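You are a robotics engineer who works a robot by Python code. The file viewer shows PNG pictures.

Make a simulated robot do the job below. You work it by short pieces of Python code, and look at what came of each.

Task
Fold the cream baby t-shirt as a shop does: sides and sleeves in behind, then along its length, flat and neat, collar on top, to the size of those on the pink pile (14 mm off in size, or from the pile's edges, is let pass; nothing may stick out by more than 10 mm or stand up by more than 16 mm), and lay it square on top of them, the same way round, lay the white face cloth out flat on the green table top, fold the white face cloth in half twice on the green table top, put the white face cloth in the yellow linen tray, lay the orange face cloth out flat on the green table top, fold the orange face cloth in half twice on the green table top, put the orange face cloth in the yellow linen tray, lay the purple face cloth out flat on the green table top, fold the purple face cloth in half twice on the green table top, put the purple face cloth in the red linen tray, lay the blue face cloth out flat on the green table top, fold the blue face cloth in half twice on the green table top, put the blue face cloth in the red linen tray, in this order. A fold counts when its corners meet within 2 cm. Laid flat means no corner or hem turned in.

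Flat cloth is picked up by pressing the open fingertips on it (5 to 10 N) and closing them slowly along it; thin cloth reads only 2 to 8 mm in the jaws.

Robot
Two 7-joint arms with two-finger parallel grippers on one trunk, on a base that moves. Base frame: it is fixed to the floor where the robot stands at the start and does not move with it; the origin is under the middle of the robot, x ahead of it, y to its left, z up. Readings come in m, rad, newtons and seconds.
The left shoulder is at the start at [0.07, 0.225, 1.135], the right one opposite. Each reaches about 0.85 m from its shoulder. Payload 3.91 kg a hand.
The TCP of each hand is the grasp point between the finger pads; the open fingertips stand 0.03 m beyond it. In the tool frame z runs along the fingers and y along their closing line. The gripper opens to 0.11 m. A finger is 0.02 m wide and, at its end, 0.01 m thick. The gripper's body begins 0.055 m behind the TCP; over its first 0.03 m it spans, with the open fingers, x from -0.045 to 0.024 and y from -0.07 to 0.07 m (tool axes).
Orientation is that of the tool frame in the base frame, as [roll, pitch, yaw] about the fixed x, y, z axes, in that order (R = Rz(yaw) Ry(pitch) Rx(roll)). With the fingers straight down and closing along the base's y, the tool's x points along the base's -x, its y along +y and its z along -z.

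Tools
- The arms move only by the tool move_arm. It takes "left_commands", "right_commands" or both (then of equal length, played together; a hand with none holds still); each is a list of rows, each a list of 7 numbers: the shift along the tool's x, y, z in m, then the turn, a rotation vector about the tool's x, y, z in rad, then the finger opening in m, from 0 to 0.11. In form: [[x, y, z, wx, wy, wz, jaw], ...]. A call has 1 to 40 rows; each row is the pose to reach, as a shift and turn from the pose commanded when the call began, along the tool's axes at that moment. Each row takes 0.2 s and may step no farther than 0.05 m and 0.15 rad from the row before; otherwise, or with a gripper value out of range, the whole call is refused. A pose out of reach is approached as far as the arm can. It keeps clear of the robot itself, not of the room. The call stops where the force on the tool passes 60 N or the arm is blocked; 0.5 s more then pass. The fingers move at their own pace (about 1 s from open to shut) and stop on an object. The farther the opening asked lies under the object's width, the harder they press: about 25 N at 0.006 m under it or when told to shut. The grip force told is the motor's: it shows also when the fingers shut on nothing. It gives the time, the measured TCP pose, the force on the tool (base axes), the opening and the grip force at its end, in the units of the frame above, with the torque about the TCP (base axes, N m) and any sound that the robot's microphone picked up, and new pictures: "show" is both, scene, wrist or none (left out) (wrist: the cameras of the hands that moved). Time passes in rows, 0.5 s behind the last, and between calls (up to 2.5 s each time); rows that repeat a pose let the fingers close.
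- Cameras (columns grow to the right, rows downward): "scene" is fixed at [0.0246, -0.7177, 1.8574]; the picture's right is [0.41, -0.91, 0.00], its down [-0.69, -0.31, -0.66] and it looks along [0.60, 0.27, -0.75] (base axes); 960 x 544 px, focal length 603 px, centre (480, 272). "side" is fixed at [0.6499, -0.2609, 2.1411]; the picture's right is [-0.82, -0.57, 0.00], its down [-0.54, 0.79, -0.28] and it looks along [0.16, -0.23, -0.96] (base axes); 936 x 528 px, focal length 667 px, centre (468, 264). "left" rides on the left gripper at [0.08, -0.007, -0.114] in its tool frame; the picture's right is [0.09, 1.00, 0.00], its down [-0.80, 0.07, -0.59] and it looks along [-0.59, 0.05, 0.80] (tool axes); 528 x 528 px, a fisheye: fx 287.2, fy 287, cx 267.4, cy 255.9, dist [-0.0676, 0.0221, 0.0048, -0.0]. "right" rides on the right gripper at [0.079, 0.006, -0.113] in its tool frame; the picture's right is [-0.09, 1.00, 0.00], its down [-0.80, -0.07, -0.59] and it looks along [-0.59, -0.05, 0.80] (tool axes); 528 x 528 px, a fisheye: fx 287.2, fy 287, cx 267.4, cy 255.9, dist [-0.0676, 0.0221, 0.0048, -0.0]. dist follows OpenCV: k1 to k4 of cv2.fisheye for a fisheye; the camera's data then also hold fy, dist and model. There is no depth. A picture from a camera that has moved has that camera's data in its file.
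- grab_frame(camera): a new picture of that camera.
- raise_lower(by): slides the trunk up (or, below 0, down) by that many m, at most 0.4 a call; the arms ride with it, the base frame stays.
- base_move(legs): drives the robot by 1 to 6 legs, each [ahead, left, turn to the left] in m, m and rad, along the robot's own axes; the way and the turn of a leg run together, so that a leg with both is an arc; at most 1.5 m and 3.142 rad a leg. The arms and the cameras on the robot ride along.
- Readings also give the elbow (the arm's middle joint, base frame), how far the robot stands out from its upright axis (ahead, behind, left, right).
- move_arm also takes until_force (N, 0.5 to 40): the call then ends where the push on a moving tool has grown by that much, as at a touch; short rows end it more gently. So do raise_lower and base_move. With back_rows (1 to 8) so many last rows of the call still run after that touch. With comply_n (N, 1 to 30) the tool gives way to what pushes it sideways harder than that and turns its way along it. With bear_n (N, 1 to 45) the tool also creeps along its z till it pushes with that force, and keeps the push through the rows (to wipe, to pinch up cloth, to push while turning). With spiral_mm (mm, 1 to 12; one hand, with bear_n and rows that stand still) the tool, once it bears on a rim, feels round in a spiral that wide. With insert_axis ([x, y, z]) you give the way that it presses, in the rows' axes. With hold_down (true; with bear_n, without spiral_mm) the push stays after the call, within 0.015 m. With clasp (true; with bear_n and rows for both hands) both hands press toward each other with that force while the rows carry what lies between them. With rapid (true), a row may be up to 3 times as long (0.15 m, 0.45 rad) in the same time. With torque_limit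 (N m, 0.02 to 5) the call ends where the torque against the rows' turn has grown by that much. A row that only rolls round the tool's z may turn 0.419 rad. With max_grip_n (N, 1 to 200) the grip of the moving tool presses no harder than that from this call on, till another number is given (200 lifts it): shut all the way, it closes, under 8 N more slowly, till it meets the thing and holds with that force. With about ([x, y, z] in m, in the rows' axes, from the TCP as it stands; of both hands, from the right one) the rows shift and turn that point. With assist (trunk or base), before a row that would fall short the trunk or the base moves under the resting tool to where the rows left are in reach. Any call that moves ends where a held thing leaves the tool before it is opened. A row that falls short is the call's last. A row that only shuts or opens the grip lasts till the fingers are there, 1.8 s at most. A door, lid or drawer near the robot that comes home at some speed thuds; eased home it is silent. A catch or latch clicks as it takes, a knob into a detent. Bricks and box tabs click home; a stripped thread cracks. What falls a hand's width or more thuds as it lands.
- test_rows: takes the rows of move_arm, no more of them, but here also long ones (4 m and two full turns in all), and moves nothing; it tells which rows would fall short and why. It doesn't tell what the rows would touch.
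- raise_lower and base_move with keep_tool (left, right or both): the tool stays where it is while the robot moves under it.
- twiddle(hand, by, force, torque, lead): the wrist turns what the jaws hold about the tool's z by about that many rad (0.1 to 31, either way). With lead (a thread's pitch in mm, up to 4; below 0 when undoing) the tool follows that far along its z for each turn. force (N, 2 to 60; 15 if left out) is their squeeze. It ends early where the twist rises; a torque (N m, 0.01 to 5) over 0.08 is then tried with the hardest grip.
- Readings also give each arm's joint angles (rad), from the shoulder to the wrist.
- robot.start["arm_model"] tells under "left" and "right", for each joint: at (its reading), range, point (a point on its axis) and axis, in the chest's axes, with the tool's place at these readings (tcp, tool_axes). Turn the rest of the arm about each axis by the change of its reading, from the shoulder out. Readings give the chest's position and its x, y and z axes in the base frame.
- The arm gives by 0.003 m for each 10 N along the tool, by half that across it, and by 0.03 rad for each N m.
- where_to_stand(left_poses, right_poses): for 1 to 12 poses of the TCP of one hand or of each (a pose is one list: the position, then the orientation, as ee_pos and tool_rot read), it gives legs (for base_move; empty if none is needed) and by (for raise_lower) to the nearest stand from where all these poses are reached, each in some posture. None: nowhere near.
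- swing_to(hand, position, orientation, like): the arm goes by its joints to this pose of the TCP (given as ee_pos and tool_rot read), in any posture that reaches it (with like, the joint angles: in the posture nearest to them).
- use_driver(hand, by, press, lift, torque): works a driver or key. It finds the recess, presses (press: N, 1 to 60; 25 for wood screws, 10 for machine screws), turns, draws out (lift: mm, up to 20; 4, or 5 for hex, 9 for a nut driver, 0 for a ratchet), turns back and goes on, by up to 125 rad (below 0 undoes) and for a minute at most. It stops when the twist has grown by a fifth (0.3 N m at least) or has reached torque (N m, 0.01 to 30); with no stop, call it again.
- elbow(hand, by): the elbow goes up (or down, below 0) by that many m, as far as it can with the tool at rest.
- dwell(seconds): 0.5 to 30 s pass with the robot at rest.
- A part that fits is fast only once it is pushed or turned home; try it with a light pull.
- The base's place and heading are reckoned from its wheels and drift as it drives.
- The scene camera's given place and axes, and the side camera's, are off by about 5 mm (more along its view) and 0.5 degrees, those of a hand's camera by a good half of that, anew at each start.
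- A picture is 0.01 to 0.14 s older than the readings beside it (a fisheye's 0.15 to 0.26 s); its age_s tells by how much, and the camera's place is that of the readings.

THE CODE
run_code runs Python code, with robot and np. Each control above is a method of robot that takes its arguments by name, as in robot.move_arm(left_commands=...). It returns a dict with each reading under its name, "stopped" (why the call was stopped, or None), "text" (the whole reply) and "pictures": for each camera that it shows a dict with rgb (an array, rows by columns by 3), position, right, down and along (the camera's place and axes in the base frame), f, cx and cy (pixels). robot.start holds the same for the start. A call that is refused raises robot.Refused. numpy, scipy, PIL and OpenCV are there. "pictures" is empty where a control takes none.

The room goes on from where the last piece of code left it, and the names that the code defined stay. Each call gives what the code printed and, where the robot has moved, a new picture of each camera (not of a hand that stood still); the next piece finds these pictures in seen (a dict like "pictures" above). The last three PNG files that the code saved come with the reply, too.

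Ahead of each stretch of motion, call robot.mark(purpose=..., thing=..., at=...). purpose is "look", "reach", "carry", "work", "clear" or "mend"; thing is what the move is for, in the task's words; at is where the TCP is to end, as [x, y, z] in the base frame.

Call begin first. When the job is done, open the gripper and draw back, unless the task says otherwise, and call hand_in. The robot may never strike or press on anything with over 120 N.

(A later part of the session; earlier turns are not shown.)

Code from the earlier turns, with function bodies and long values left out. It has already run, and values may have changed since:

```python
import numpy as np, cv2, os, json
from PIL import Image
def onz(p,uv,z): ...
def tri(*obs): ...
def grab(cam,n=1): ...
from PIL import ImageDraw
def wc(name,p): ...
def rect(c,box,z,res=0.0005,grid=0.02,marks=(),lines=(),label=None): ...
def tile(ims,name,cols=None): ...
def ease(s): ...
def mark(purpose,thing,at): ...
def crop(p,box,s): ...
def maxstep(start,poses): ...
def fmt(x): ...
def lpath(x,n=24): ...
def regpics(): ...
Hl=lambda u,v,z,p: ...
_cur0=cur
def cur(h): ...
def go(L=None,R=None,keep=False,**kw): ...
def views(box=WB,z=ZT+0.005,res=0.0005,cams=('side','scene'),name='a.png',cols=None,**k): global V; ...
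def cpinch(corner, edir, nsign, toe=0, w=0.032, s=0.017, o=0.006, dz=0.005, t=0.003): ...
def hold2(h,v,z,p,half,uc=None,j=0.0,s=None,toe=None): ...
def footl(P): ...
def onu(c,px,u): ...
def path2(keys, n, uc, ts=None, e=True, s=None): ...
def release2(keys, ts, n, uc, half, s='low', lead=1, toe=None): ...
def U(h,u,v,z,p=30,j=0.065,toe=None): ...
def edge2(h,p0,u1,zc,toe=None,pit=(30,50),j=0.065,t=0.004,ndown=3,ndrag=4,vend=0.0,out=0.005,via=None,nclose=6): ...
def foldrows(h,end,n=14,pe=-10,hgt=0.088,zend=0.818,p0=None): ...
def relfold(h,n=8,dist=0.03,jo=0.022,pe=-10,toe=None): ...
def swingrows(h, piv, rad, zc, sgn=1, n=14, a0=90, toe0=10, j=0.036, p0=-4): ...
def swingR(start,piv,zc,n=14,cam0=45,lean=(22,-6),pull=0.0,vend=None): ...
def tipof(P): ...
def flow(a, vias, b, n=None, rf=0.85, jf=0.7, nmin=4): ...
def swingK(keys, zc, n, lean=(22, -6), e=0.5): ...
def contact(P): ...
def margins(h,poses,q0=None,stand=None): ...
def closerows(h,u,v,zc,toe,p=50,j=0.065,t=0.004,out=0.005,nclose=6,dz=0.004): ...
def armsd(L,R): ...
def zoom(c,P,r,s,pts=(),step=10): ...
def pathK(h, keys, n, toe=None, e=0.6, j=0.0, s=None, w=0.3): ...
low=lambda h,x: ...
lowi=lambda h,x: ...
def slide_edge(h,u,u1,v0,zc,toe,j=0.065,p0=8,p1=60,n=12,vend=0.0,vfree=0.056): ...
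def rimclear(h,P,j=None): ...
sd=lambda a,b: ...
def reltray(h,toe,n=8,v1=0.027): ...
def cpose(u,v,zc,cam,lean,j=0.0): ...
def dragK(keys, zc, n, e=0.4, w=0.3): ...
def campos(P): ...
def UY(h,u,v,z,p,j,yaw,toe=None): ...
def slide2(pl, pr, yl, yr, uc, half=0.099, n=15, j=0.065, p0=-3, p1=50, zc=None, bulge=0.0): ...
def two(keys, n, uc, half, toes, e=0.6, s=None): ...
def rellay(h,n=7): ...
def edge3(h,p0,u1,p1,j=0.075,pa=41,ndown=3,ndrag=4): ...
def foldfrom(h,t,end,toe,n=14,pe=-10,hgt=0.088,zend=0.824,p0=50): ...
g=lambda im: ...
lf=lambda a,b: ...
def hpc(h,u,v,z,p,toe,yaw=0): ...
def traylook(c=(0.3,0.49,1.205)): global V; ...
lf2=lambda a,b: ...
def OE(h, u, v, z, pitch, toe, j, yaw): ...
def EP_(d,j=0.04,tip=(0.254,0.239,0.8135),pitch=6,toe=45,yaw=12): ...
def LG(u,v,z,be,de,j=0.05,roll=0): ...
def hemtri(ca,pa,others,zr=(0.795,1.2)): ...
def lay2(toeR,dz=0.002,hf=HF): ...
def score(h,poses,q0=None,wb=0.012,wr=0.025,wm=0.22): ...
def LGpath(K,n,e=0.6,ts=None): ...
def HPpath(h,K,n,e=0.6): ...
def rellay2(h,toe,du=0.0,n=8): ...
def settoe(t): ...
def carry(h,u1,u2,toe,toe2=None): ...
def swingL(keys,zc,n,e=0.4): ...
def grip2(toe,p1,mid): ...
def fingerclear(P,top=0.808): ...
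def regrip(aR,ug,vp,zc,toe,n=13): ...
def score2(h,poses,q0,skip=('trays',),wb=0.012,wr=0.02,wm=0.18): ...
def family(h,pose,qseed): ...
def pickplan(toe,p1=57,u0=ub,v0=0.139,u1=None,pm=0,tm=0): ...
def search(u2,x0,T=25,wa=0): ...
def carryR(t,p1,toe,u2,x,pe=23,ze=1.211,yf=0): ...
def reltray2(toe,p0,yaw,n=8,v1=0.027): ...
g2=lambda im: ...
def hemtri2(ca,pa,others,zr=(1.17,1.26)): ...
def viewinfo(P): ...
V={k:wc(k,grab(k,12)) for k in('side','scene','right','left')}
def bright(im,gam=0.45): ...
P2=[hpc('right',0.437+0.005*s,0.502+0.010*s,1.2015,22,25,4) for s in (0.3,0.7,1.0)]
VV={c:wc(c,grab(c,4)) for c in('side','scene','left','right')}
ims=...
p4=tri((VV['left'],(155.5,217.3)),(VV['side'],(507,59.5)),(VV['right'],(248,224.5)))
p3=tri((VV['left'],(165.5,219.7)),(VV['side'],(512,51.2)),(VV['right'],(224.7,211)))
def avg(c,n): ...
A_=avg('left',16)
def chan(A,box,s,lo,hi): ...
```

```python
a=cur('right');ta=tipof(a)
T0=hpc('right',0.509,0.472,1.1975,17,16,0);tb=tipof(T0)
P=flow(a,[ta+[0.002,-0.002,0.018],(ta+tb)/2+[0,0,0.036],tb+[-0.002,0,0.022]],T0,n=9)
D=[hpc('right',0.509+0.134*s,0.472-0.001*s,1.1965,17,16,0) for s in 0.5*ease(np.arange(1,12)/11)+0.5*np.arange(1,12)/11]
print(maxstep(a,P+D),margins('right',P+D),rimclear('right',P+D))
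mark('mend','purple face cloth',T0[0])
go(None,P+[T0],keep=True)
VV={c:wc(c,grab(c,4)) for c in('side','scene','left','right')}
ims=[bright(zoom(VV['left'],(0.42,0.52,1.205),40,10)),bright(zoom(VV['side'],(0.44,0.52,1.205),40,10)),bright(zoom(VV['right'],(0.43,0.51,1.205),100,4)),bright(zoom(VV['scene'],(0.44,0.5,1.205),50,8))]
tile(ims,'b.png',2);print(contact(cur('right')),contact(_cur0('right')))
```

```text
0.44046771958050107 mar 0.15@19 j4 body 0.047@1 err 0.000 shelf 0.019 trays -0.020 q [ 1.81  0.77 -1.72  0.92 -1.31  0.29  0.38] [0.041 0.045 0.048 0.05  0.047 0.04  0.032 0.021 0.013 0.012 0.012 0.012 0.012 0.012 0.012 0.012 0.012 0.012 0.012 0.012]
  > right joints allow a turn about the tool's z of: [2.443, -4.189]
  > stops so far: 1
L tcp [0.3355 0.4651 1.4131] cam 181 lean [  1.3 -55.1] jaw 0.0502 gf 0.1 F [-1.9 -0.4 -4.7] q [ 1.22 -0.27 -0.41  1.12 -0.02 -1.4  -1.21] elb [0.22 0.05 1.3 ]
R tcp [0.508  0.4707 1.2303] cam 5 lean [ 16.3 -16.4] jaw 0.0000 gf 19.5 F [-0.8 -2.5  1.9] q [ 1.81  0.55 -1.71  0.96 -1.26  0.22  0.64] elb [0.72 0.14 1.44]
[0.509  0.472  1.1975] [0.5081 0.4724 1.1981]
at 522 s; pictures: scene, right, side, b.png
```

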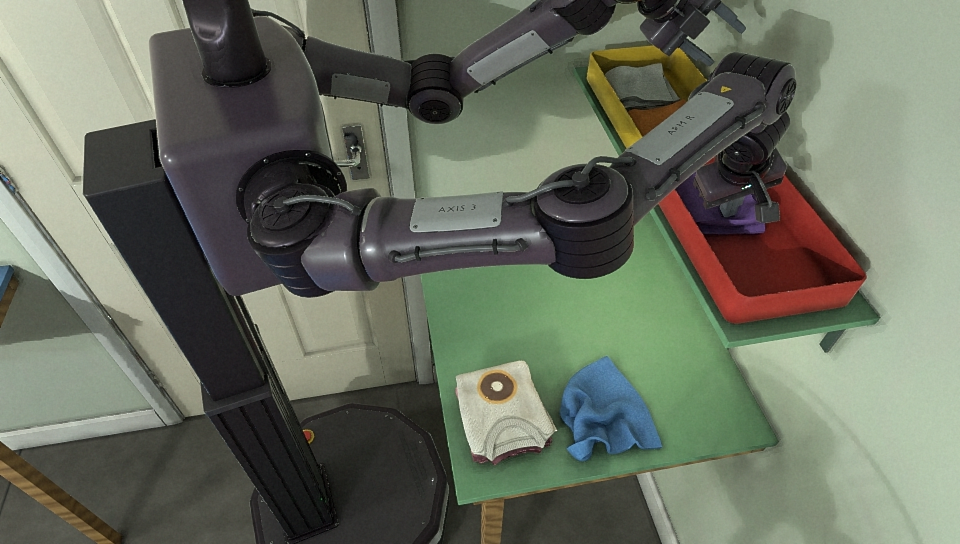

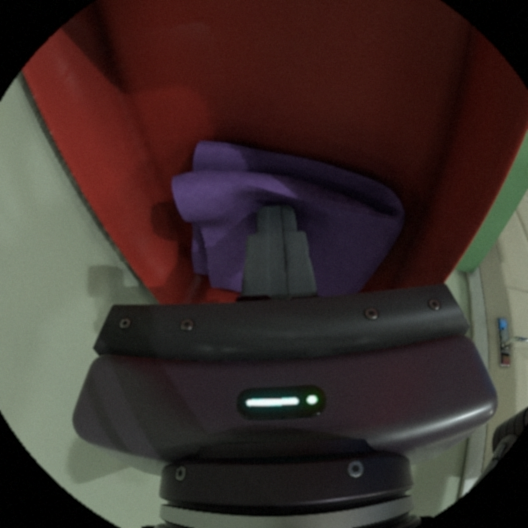

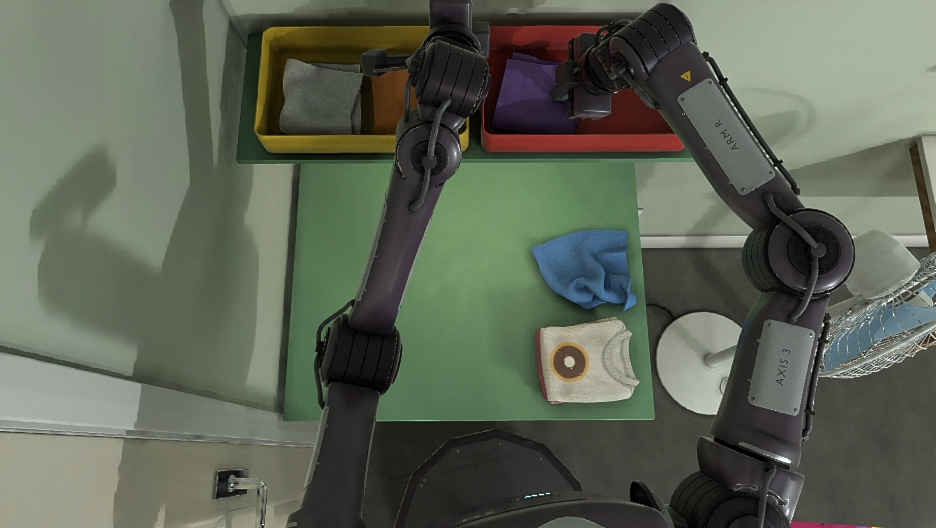

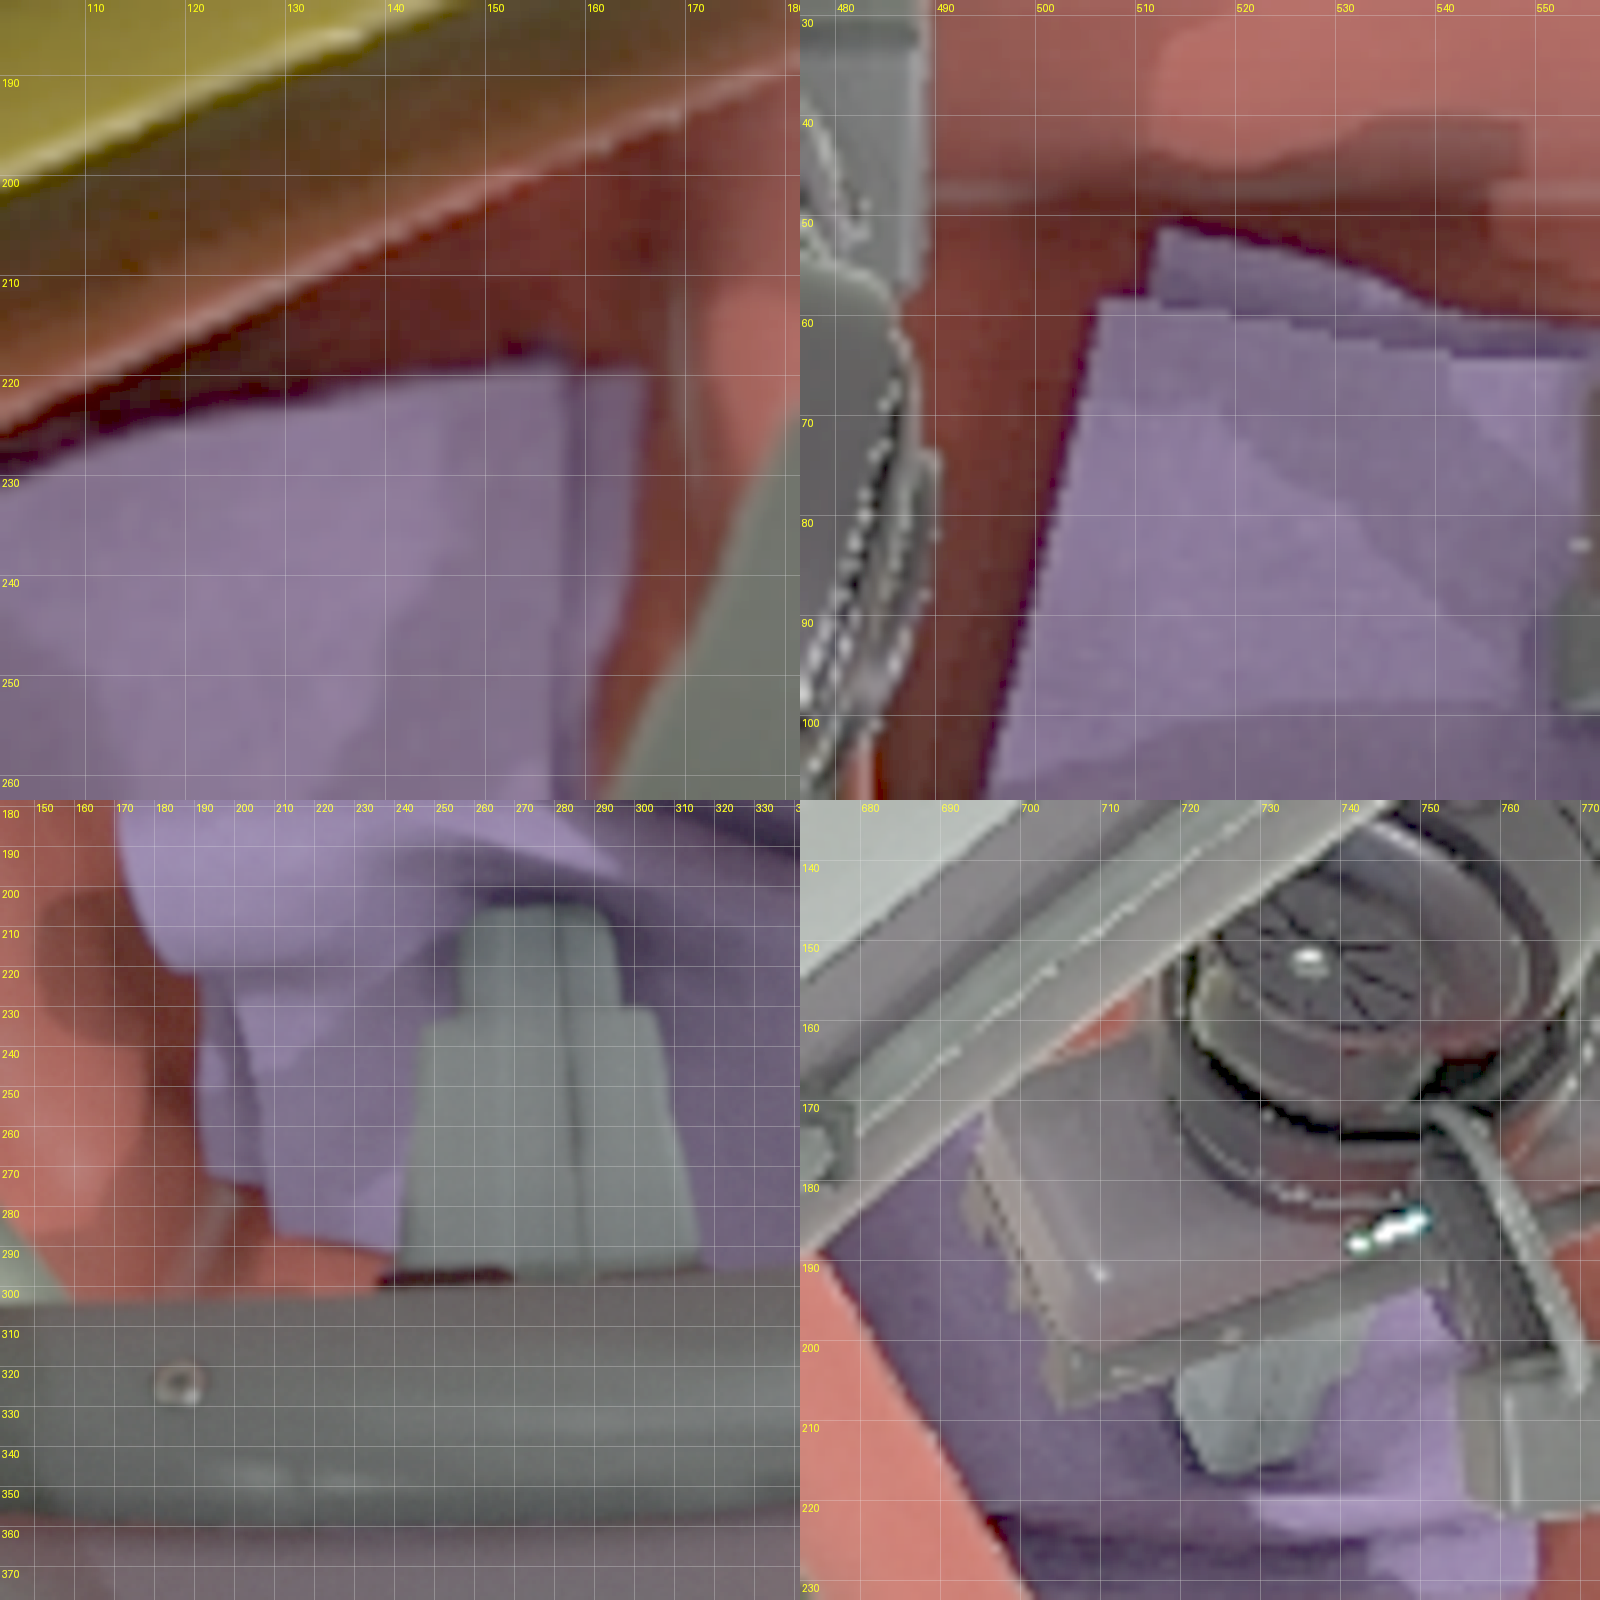

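```python
D=[hpc('right',0.509+0.045*s,0.472-0.002*s,z,17,16,0) for s,z in ((0.02,1.195),(0.2,1.1945),(0.5,1.1945),(0.8,1.1945),(1,1.1945))]
mark('mend','purple face cloth',D[-1][0])
go(None,D,keep=True)
def corn(P):
    global VV
    VV={c:wc(c,grab(c,5)) for c in('side','scene','left','right')}
    ims=[bright(zoom(VV['left'],P,50,8)),bright(zoom(VV['side'],P,50,8)),bright(zoom(VV['right'],P,100,4)),bright(zoom(VV['scene'],P,50,8))]
    tile(ims,'b.png',2)
corn((0.46,0.52,1.2));print(contact(cur('right')),contact(_cur0('right')))
```

```text
> right joints allow a turn about the tool's z of: [2.443, -4.014]
  > stops so far: 1
L tcp [0.3355 0.4652 1.4132] cam 181 lean [  1.3 -55.1] jaw 0.0502 gf 0.0 F [-1.2 -1.  -5.3] q [ 1.22 -0.27 -0.41  1.13 -0.02 -1.4  -1.21] elb [0.22 0.05 1.3 ]
R tcp [0.5529 0.4685 1.2267] cam 5 lean [ 15.9 -16.5] jaw 0.0000 gf 19.7 F [-1.4 -2.4  1.1] q [ 1.81  0.65 -1.71  1.01 -1.27  0.23  0.58] elb [0.75 0.13 1.44]
[0.554  0.47   1.1945] [0.5532 0.4702 1.1945]
at 523 s; pictures: scene, right, side, b.png
```

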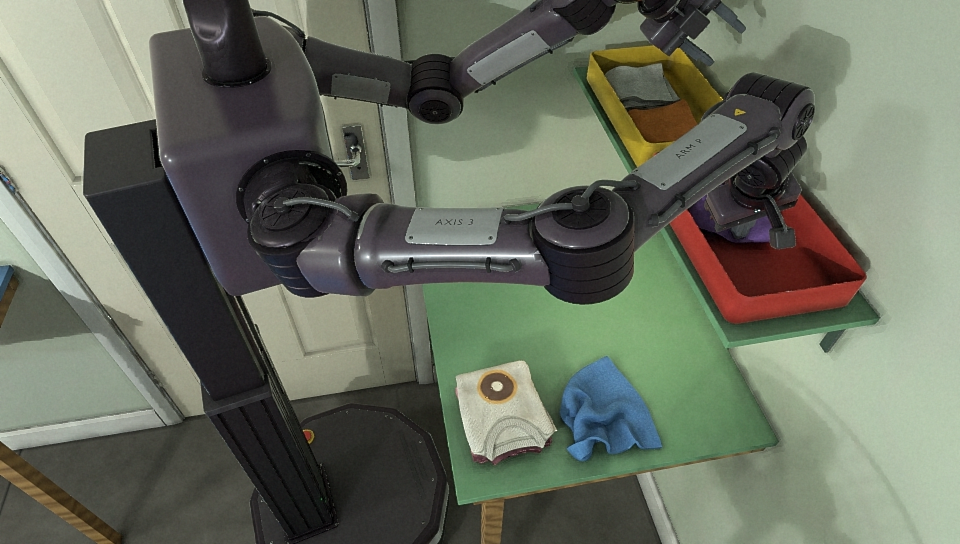

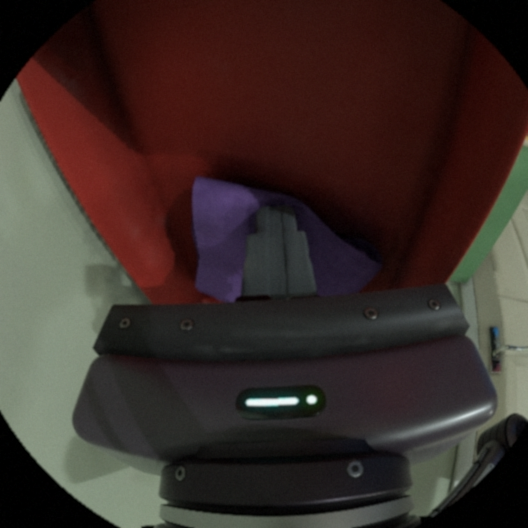

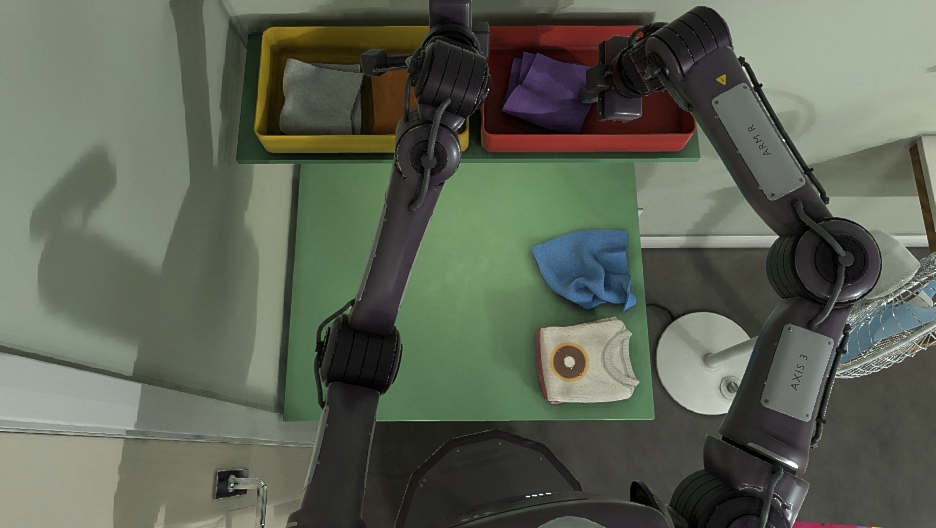

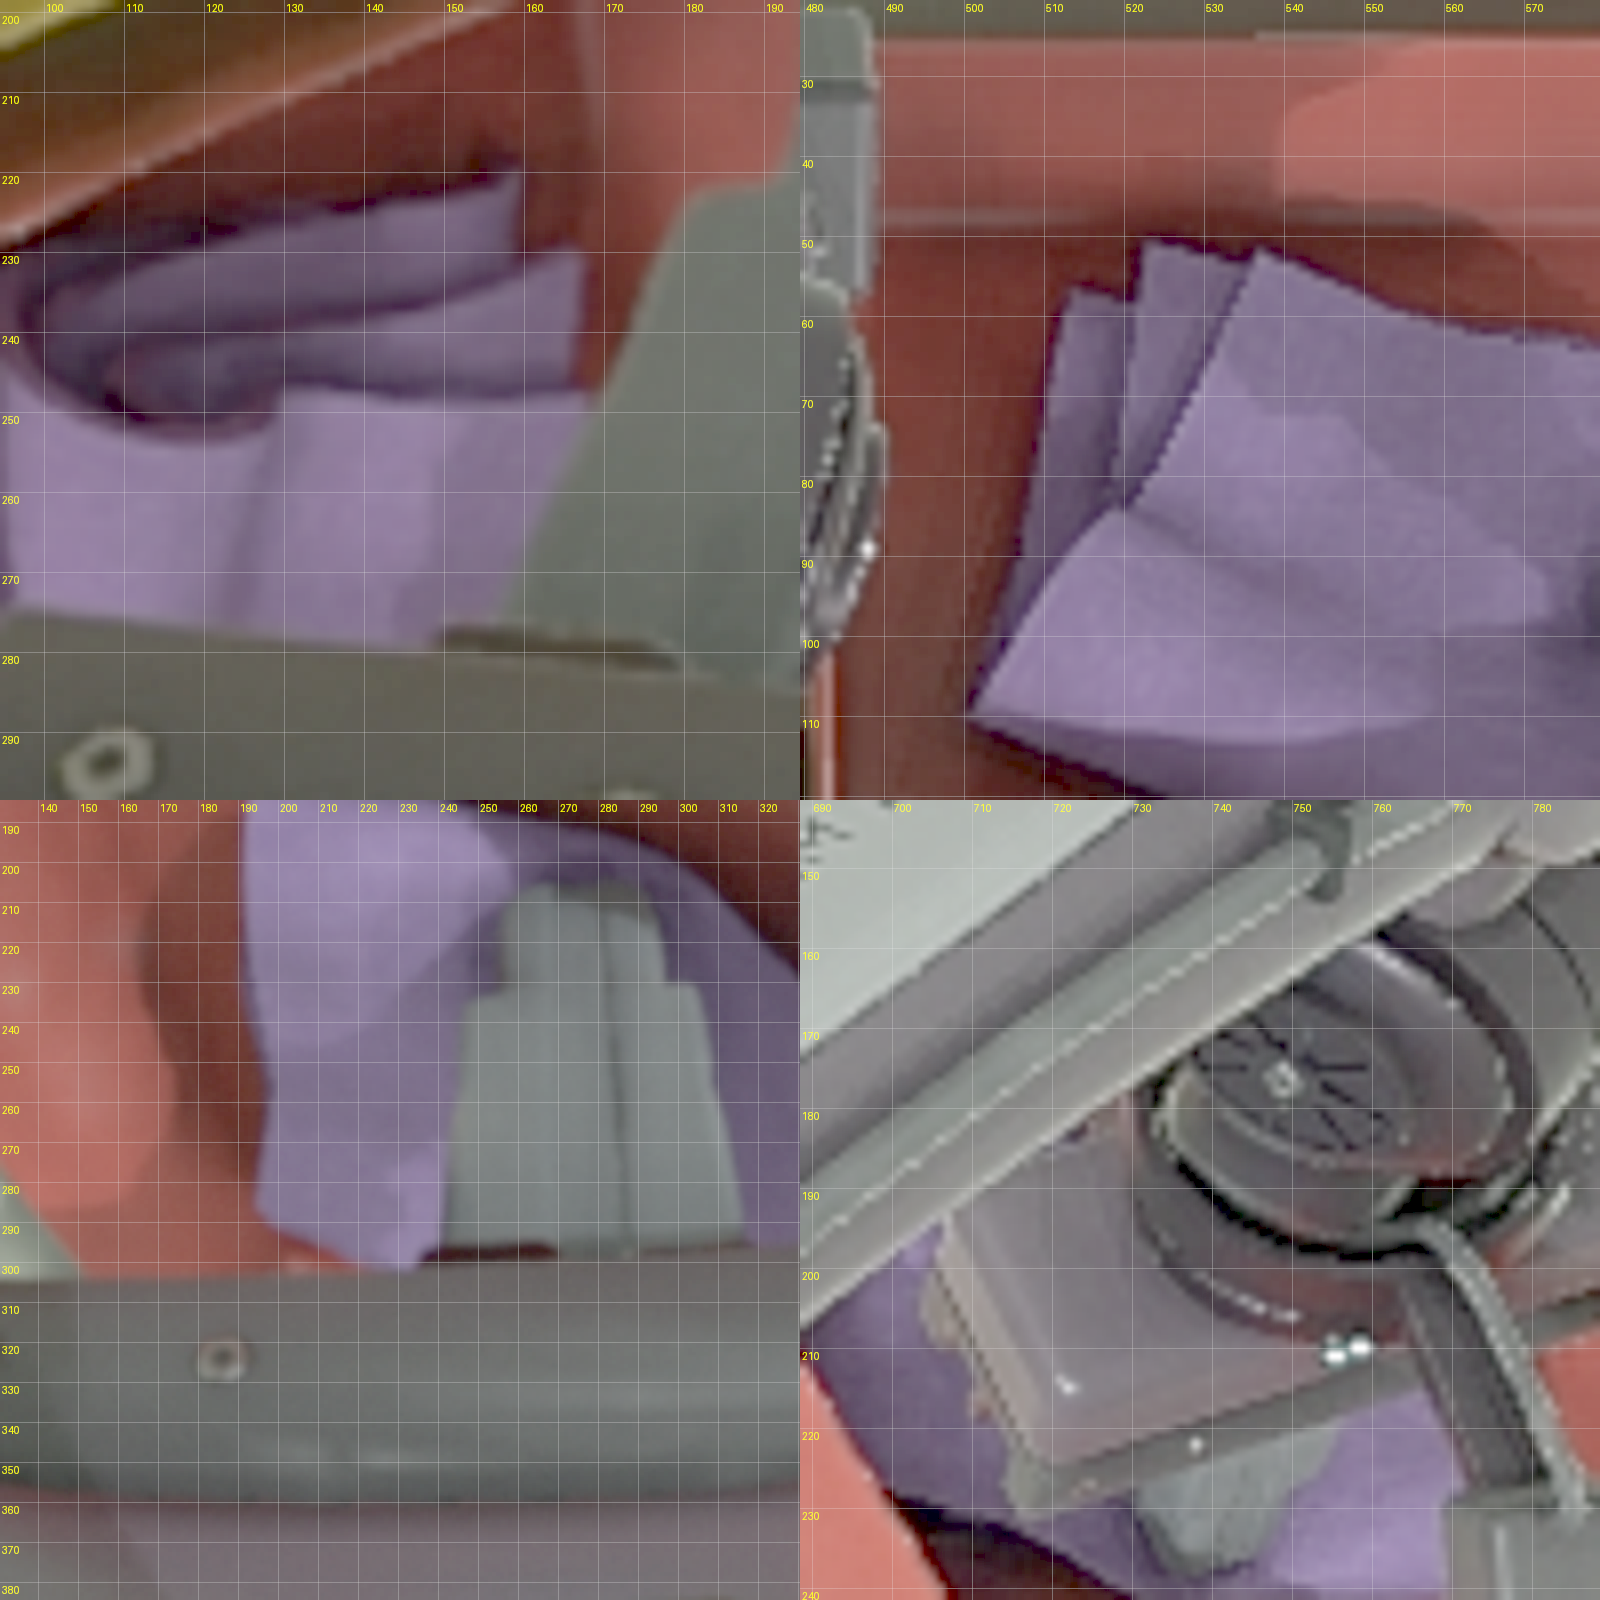

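```python
L_,S_=VV['left'],VV['side']
p2=tri((L_,(158.7,222)),(S_,(513,56)));p3=tri((L_,(167.3,229.5)),(S_,(522.5,50.3)));p4=tri((L_,(168.5,247.3)),(S_,(536.3,51.2)))
print(p2,p3,p4,onz(L_,(159.5,219.3),p2[0][2]-0.004),sep='\n')
A_=avg('left',10)
im=bright(crop(dict(L_,rgb=A_.round().astype(np.uint8)),(80,200,190,285),10),0.5)
tile([im,bright(zoom(S_,(0.49,0.49,1.2),53,8),0.6)],'b.png',2)
tile([bright(rect(VV[c],(0.37,0.37,0.71,0.60),1.198,0.0004,label=c),0.7) for c in ('right','side','scene','left')],'c.png',2)
```

```text
(array([0.4335, 0.5496, 1.1967]), [np.float64(0.00041546856730012317), np.float64(0.00041546856730020865)])
(array([0.449 , 0.5602, 1.1981]), [np.float64(0.0004329794668552866), np.float64(0.00043297946685546374)])
(array([0.4702, 0.5529, 1.2065]), [np.float64(0.0004301140826486857), np.float64(0.0004301140826485822)])
[0.4326 0.5535 1.1927]
at 523 s; pictures: c.png
```

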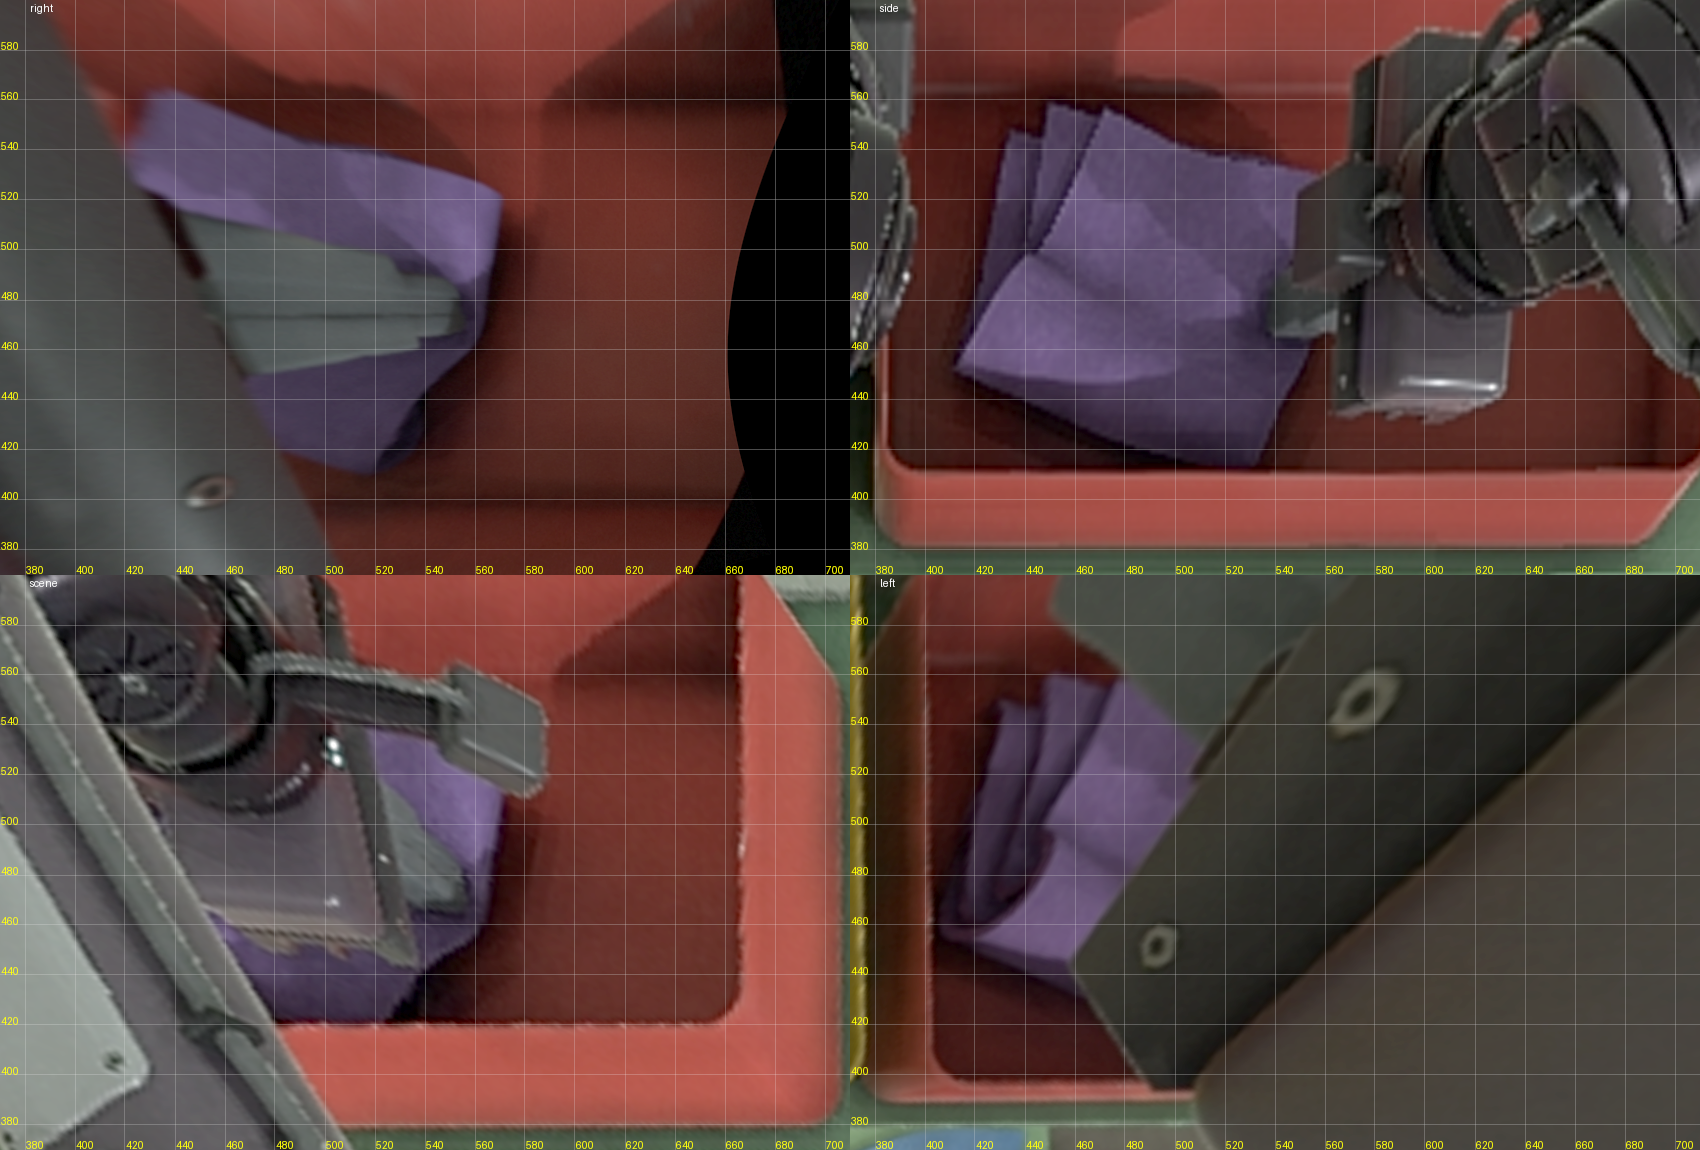

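```python
D=[hpc('right',0.554-0.026*s,0.470+0.001*s,1.1945,17,16,0) for s in (0.2,0.5,0.8,1)]
mark('mend','purple face cloth',D[-1][0])
go(None,D,keep=True)
def corn(P,n=5):
    global VV,L_,S_
    VV={c:wc(c,grab(c,n)) for c in('side','scene','left','right')};L_,S_=VV['left'],VV['side']
    tile([bright(zoom(L_,P,48,10),0.5),bright(zoom(S_,P,48,10),0.55)],'b.png',2)
corn((0.455,0.51,1.2));print(contact(cur('right')),contact(_cur0('right')))
```

```text
> right joints allow a turn about the tool's z of: [2.443, -4.014]
  > stops so far: 1
L tcp [0.3357 0.4652 1.4131] cam 181 lean [  1.3 -55.1] jaw 0.0502 gf 0.0 F [-1.5 -1.1 -5.5] q [ 1.22 -0.27 -0.41  1.12 -0.02 -1.4  -1.21] elb [0.22 0.05 1.3 ]
R tcp [0.5276 0.47   1.2271] cam 5 lean [ 15.8 -16.4] jaw 0.0000 gf 19.8 F [ 0.7 -2.2  1.8] q [ 1.81  0.59 -1.7   0.98 -1.27  0.22  0.61] elb [0.73 0.13 1.44]
[0.528  0.471  1.1945] [0.5279 0.4717 1.1949]
at 524 s; pictures: scene, right, side, b.png
```

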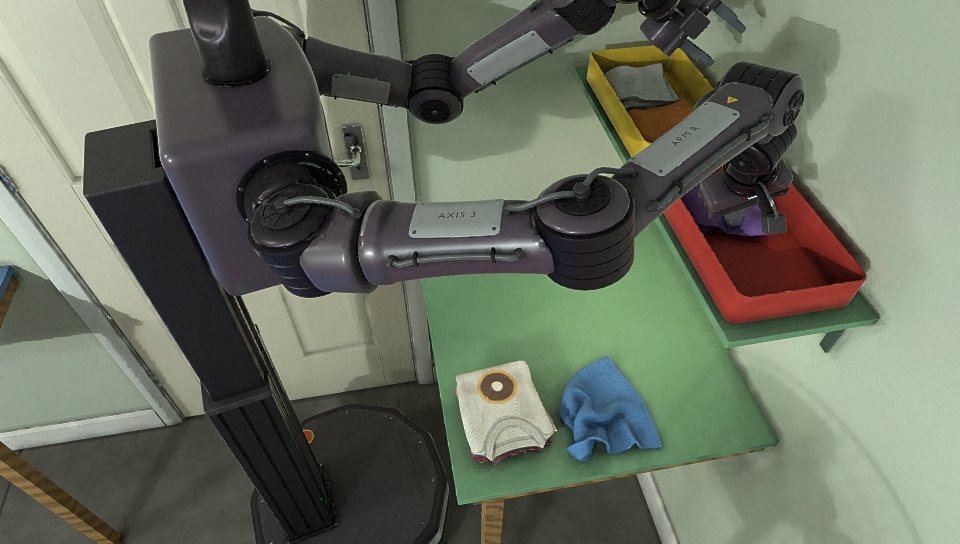

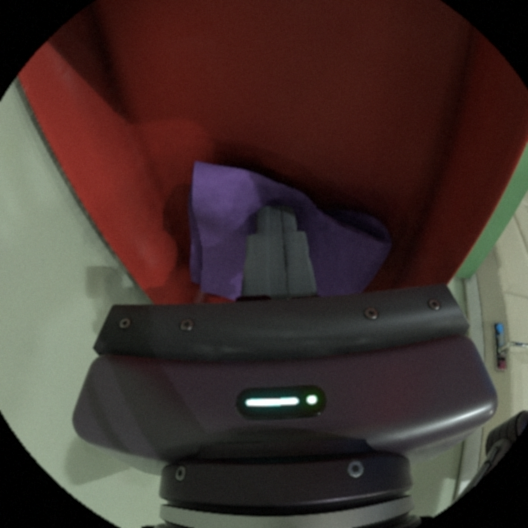

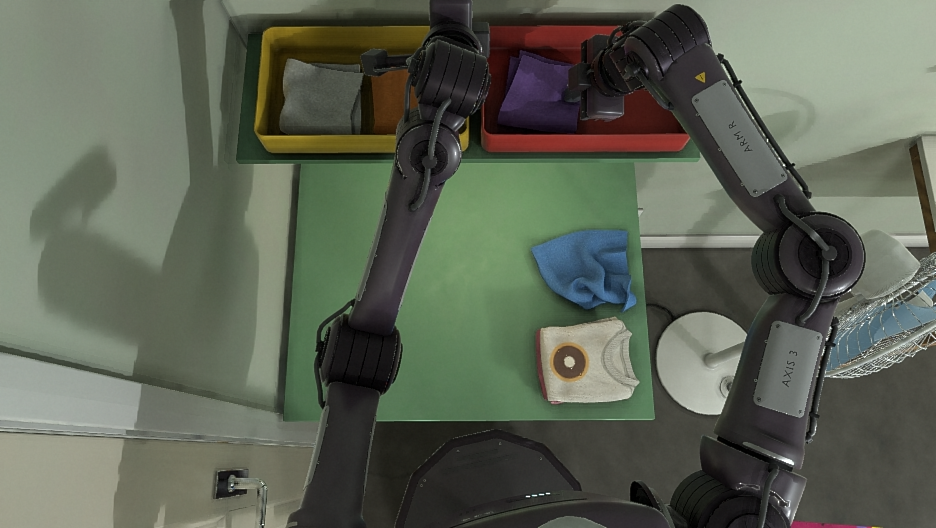

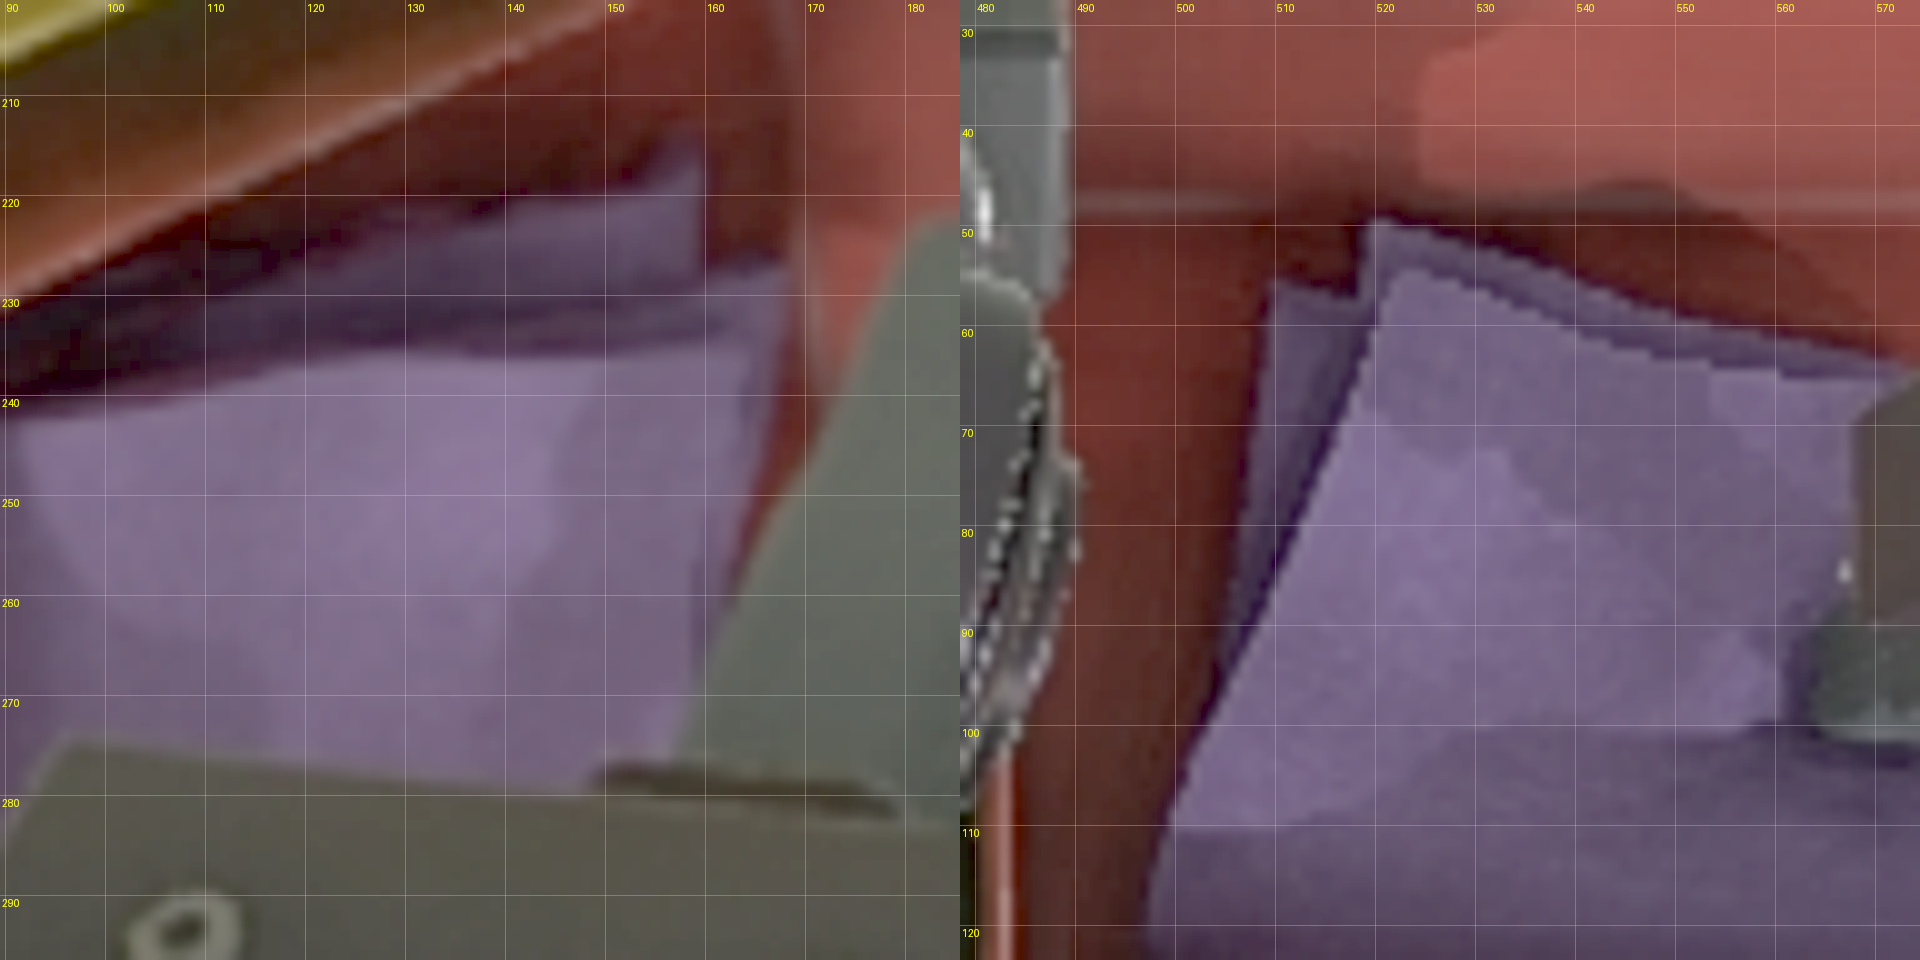

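```python
Afan=A_.copy();A_=avg('left',12)
def enh(A,box,s,hi=110,gam=0.55):
    x0,y0,x1,y1=box;a=A[y0:y1,x0:x1];k=a[...,2]*0.6+a[...,1]*0.8
    b=np.clip(k/hi,0,1)**gam;im=Image.fromarray((b*255).astype(np.uint8)).resize(((x1-x0)*s,(y1-y0)*s),Image.BICUBIC).convert('RGB');d=ImageDraw.Draw(im)
    for x in range(-(-x0//10)*10,x1,10):d.text(((x-x0+.5)*s,2),'|%d'%x,fill='yellow')
    for y in range(-(-y0//10)*10,y1,10):d.text((2,(y-y0+.5)*s-5),'-%d'%y,fill='yellow')
    return im
tile([enh(Afan,(70,205,180,270),14),enh(A_,(70,205,180,270),14)],'b.png',1)
for nm,l,s in(('a tip',(159.3,213),(509.7,55.5)),('a',(159,218),(509.7,55.5)),('b',(168.5,227),(519.5,49.3)),('top',(165,233.5),(522,54.3))):print(nm,tri((L_,l),(S_,s)))
```

```text
a tip (array([0.4293, 0.5602, 1.1832]), [np.float64(0.0002271777809803587), np.float64(0.00022717778098009614)])
a (array([0.4282, 0.5504, 1.1972]), [np.float64(0.00027826302097031983), np.float64(0.0002782630209700039)])
b (array([0.4438, 0.5596, 1.2023]), [np.float64(0.0006566996838208858), np.float64(0.0006566996838210103)])
top (array([0.4472, 0.5485, 1.2067]), [np.float64(0.0015905703383457264), np.float64(0.0015905703383455958)])
at 524 s; pictures: b.png
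```

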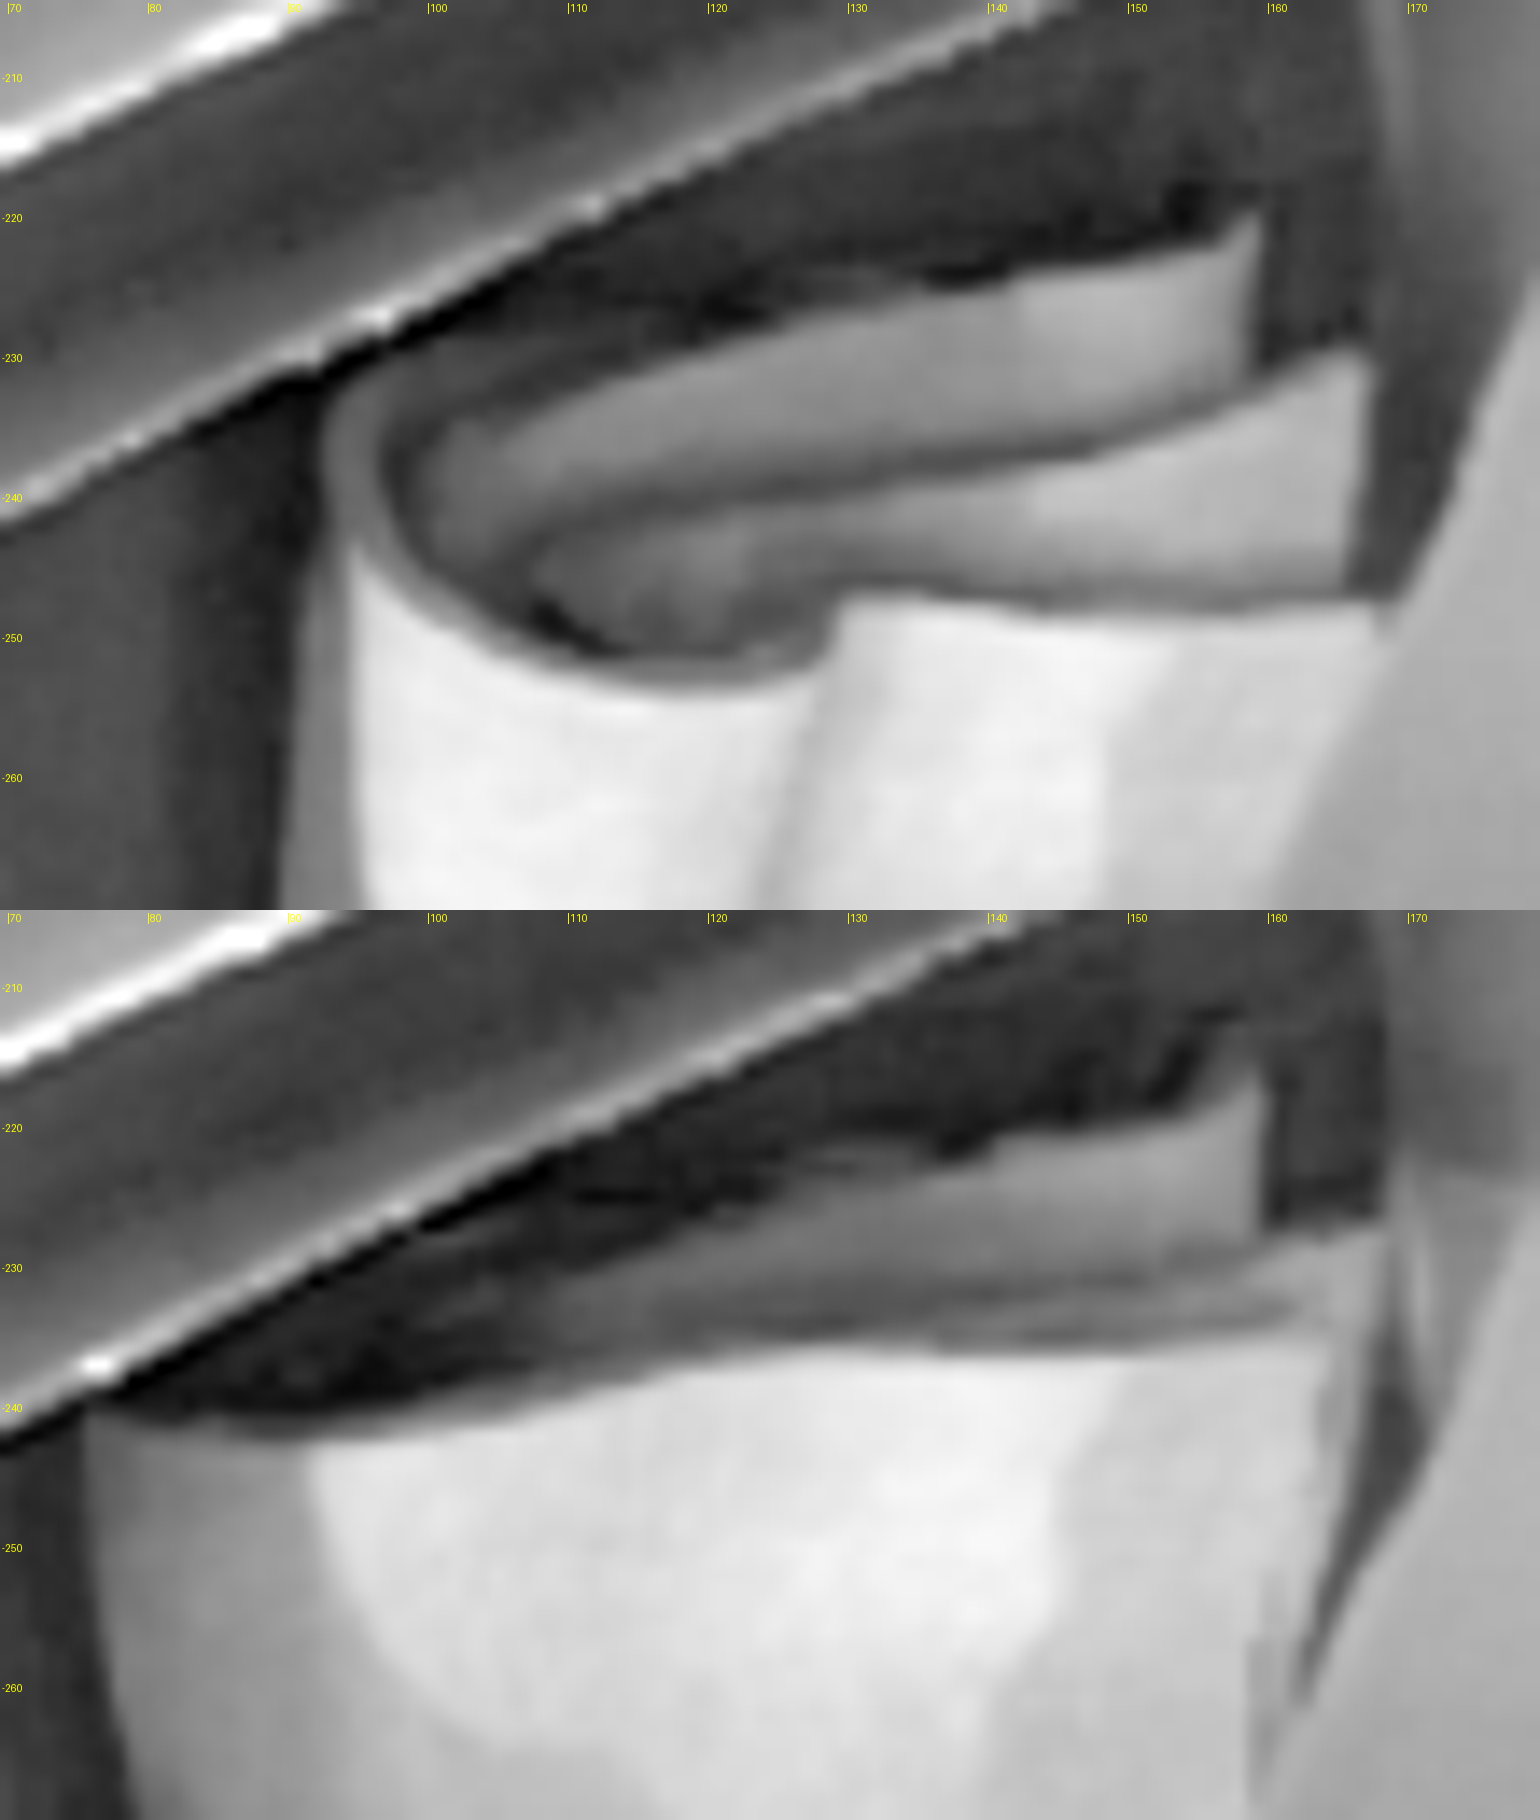

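```python
D=[hpc('right',0.528-0.018*s,0.471+0.001*s,1.194,17,16,0) for s in (0.3,0.7,1)]
mark('mend','purple face cloth',D[-1][0])
go(None,D,keep=True)
corn((0.445,0.51,1.2));print(contact(cur('right')),contact(_cur0('right')))
A_=avg('left',12);enh(A_,(70,200,180,265),14).save('c.png')
```

```text
> right joints allow a turn about the tool's z of: [2.443, -4.189]
  > stops so far: 1
L tcp [0.3358 0.4652 1.413 ] cam 181 lean [  1.3 -55.1] jaw 0.0502 gf 0.1 F [-1.3 -1.9 -5.3] q [ 1.22 -0.27 -0.41  1.12 -0.02 -1.4  -1.21] elb [0.22 0.05 1.3 ]
R tcp [0.5091 0.4709 1.2266] cam 5 lean [ 15.8 -16.4] jaw 0.0000 gf 19.9 F [1.5 0.3 0.3] q [ 1.8   0.55 -1.7   0.96 -1.27  0.21  0.64] elb [0.72 0.14 1.44]
[0.51  0.472 1.194] [0.5094 0.4725 1.1944]
at 525 s; pictures: scene, right, side, b.png, c.png
```

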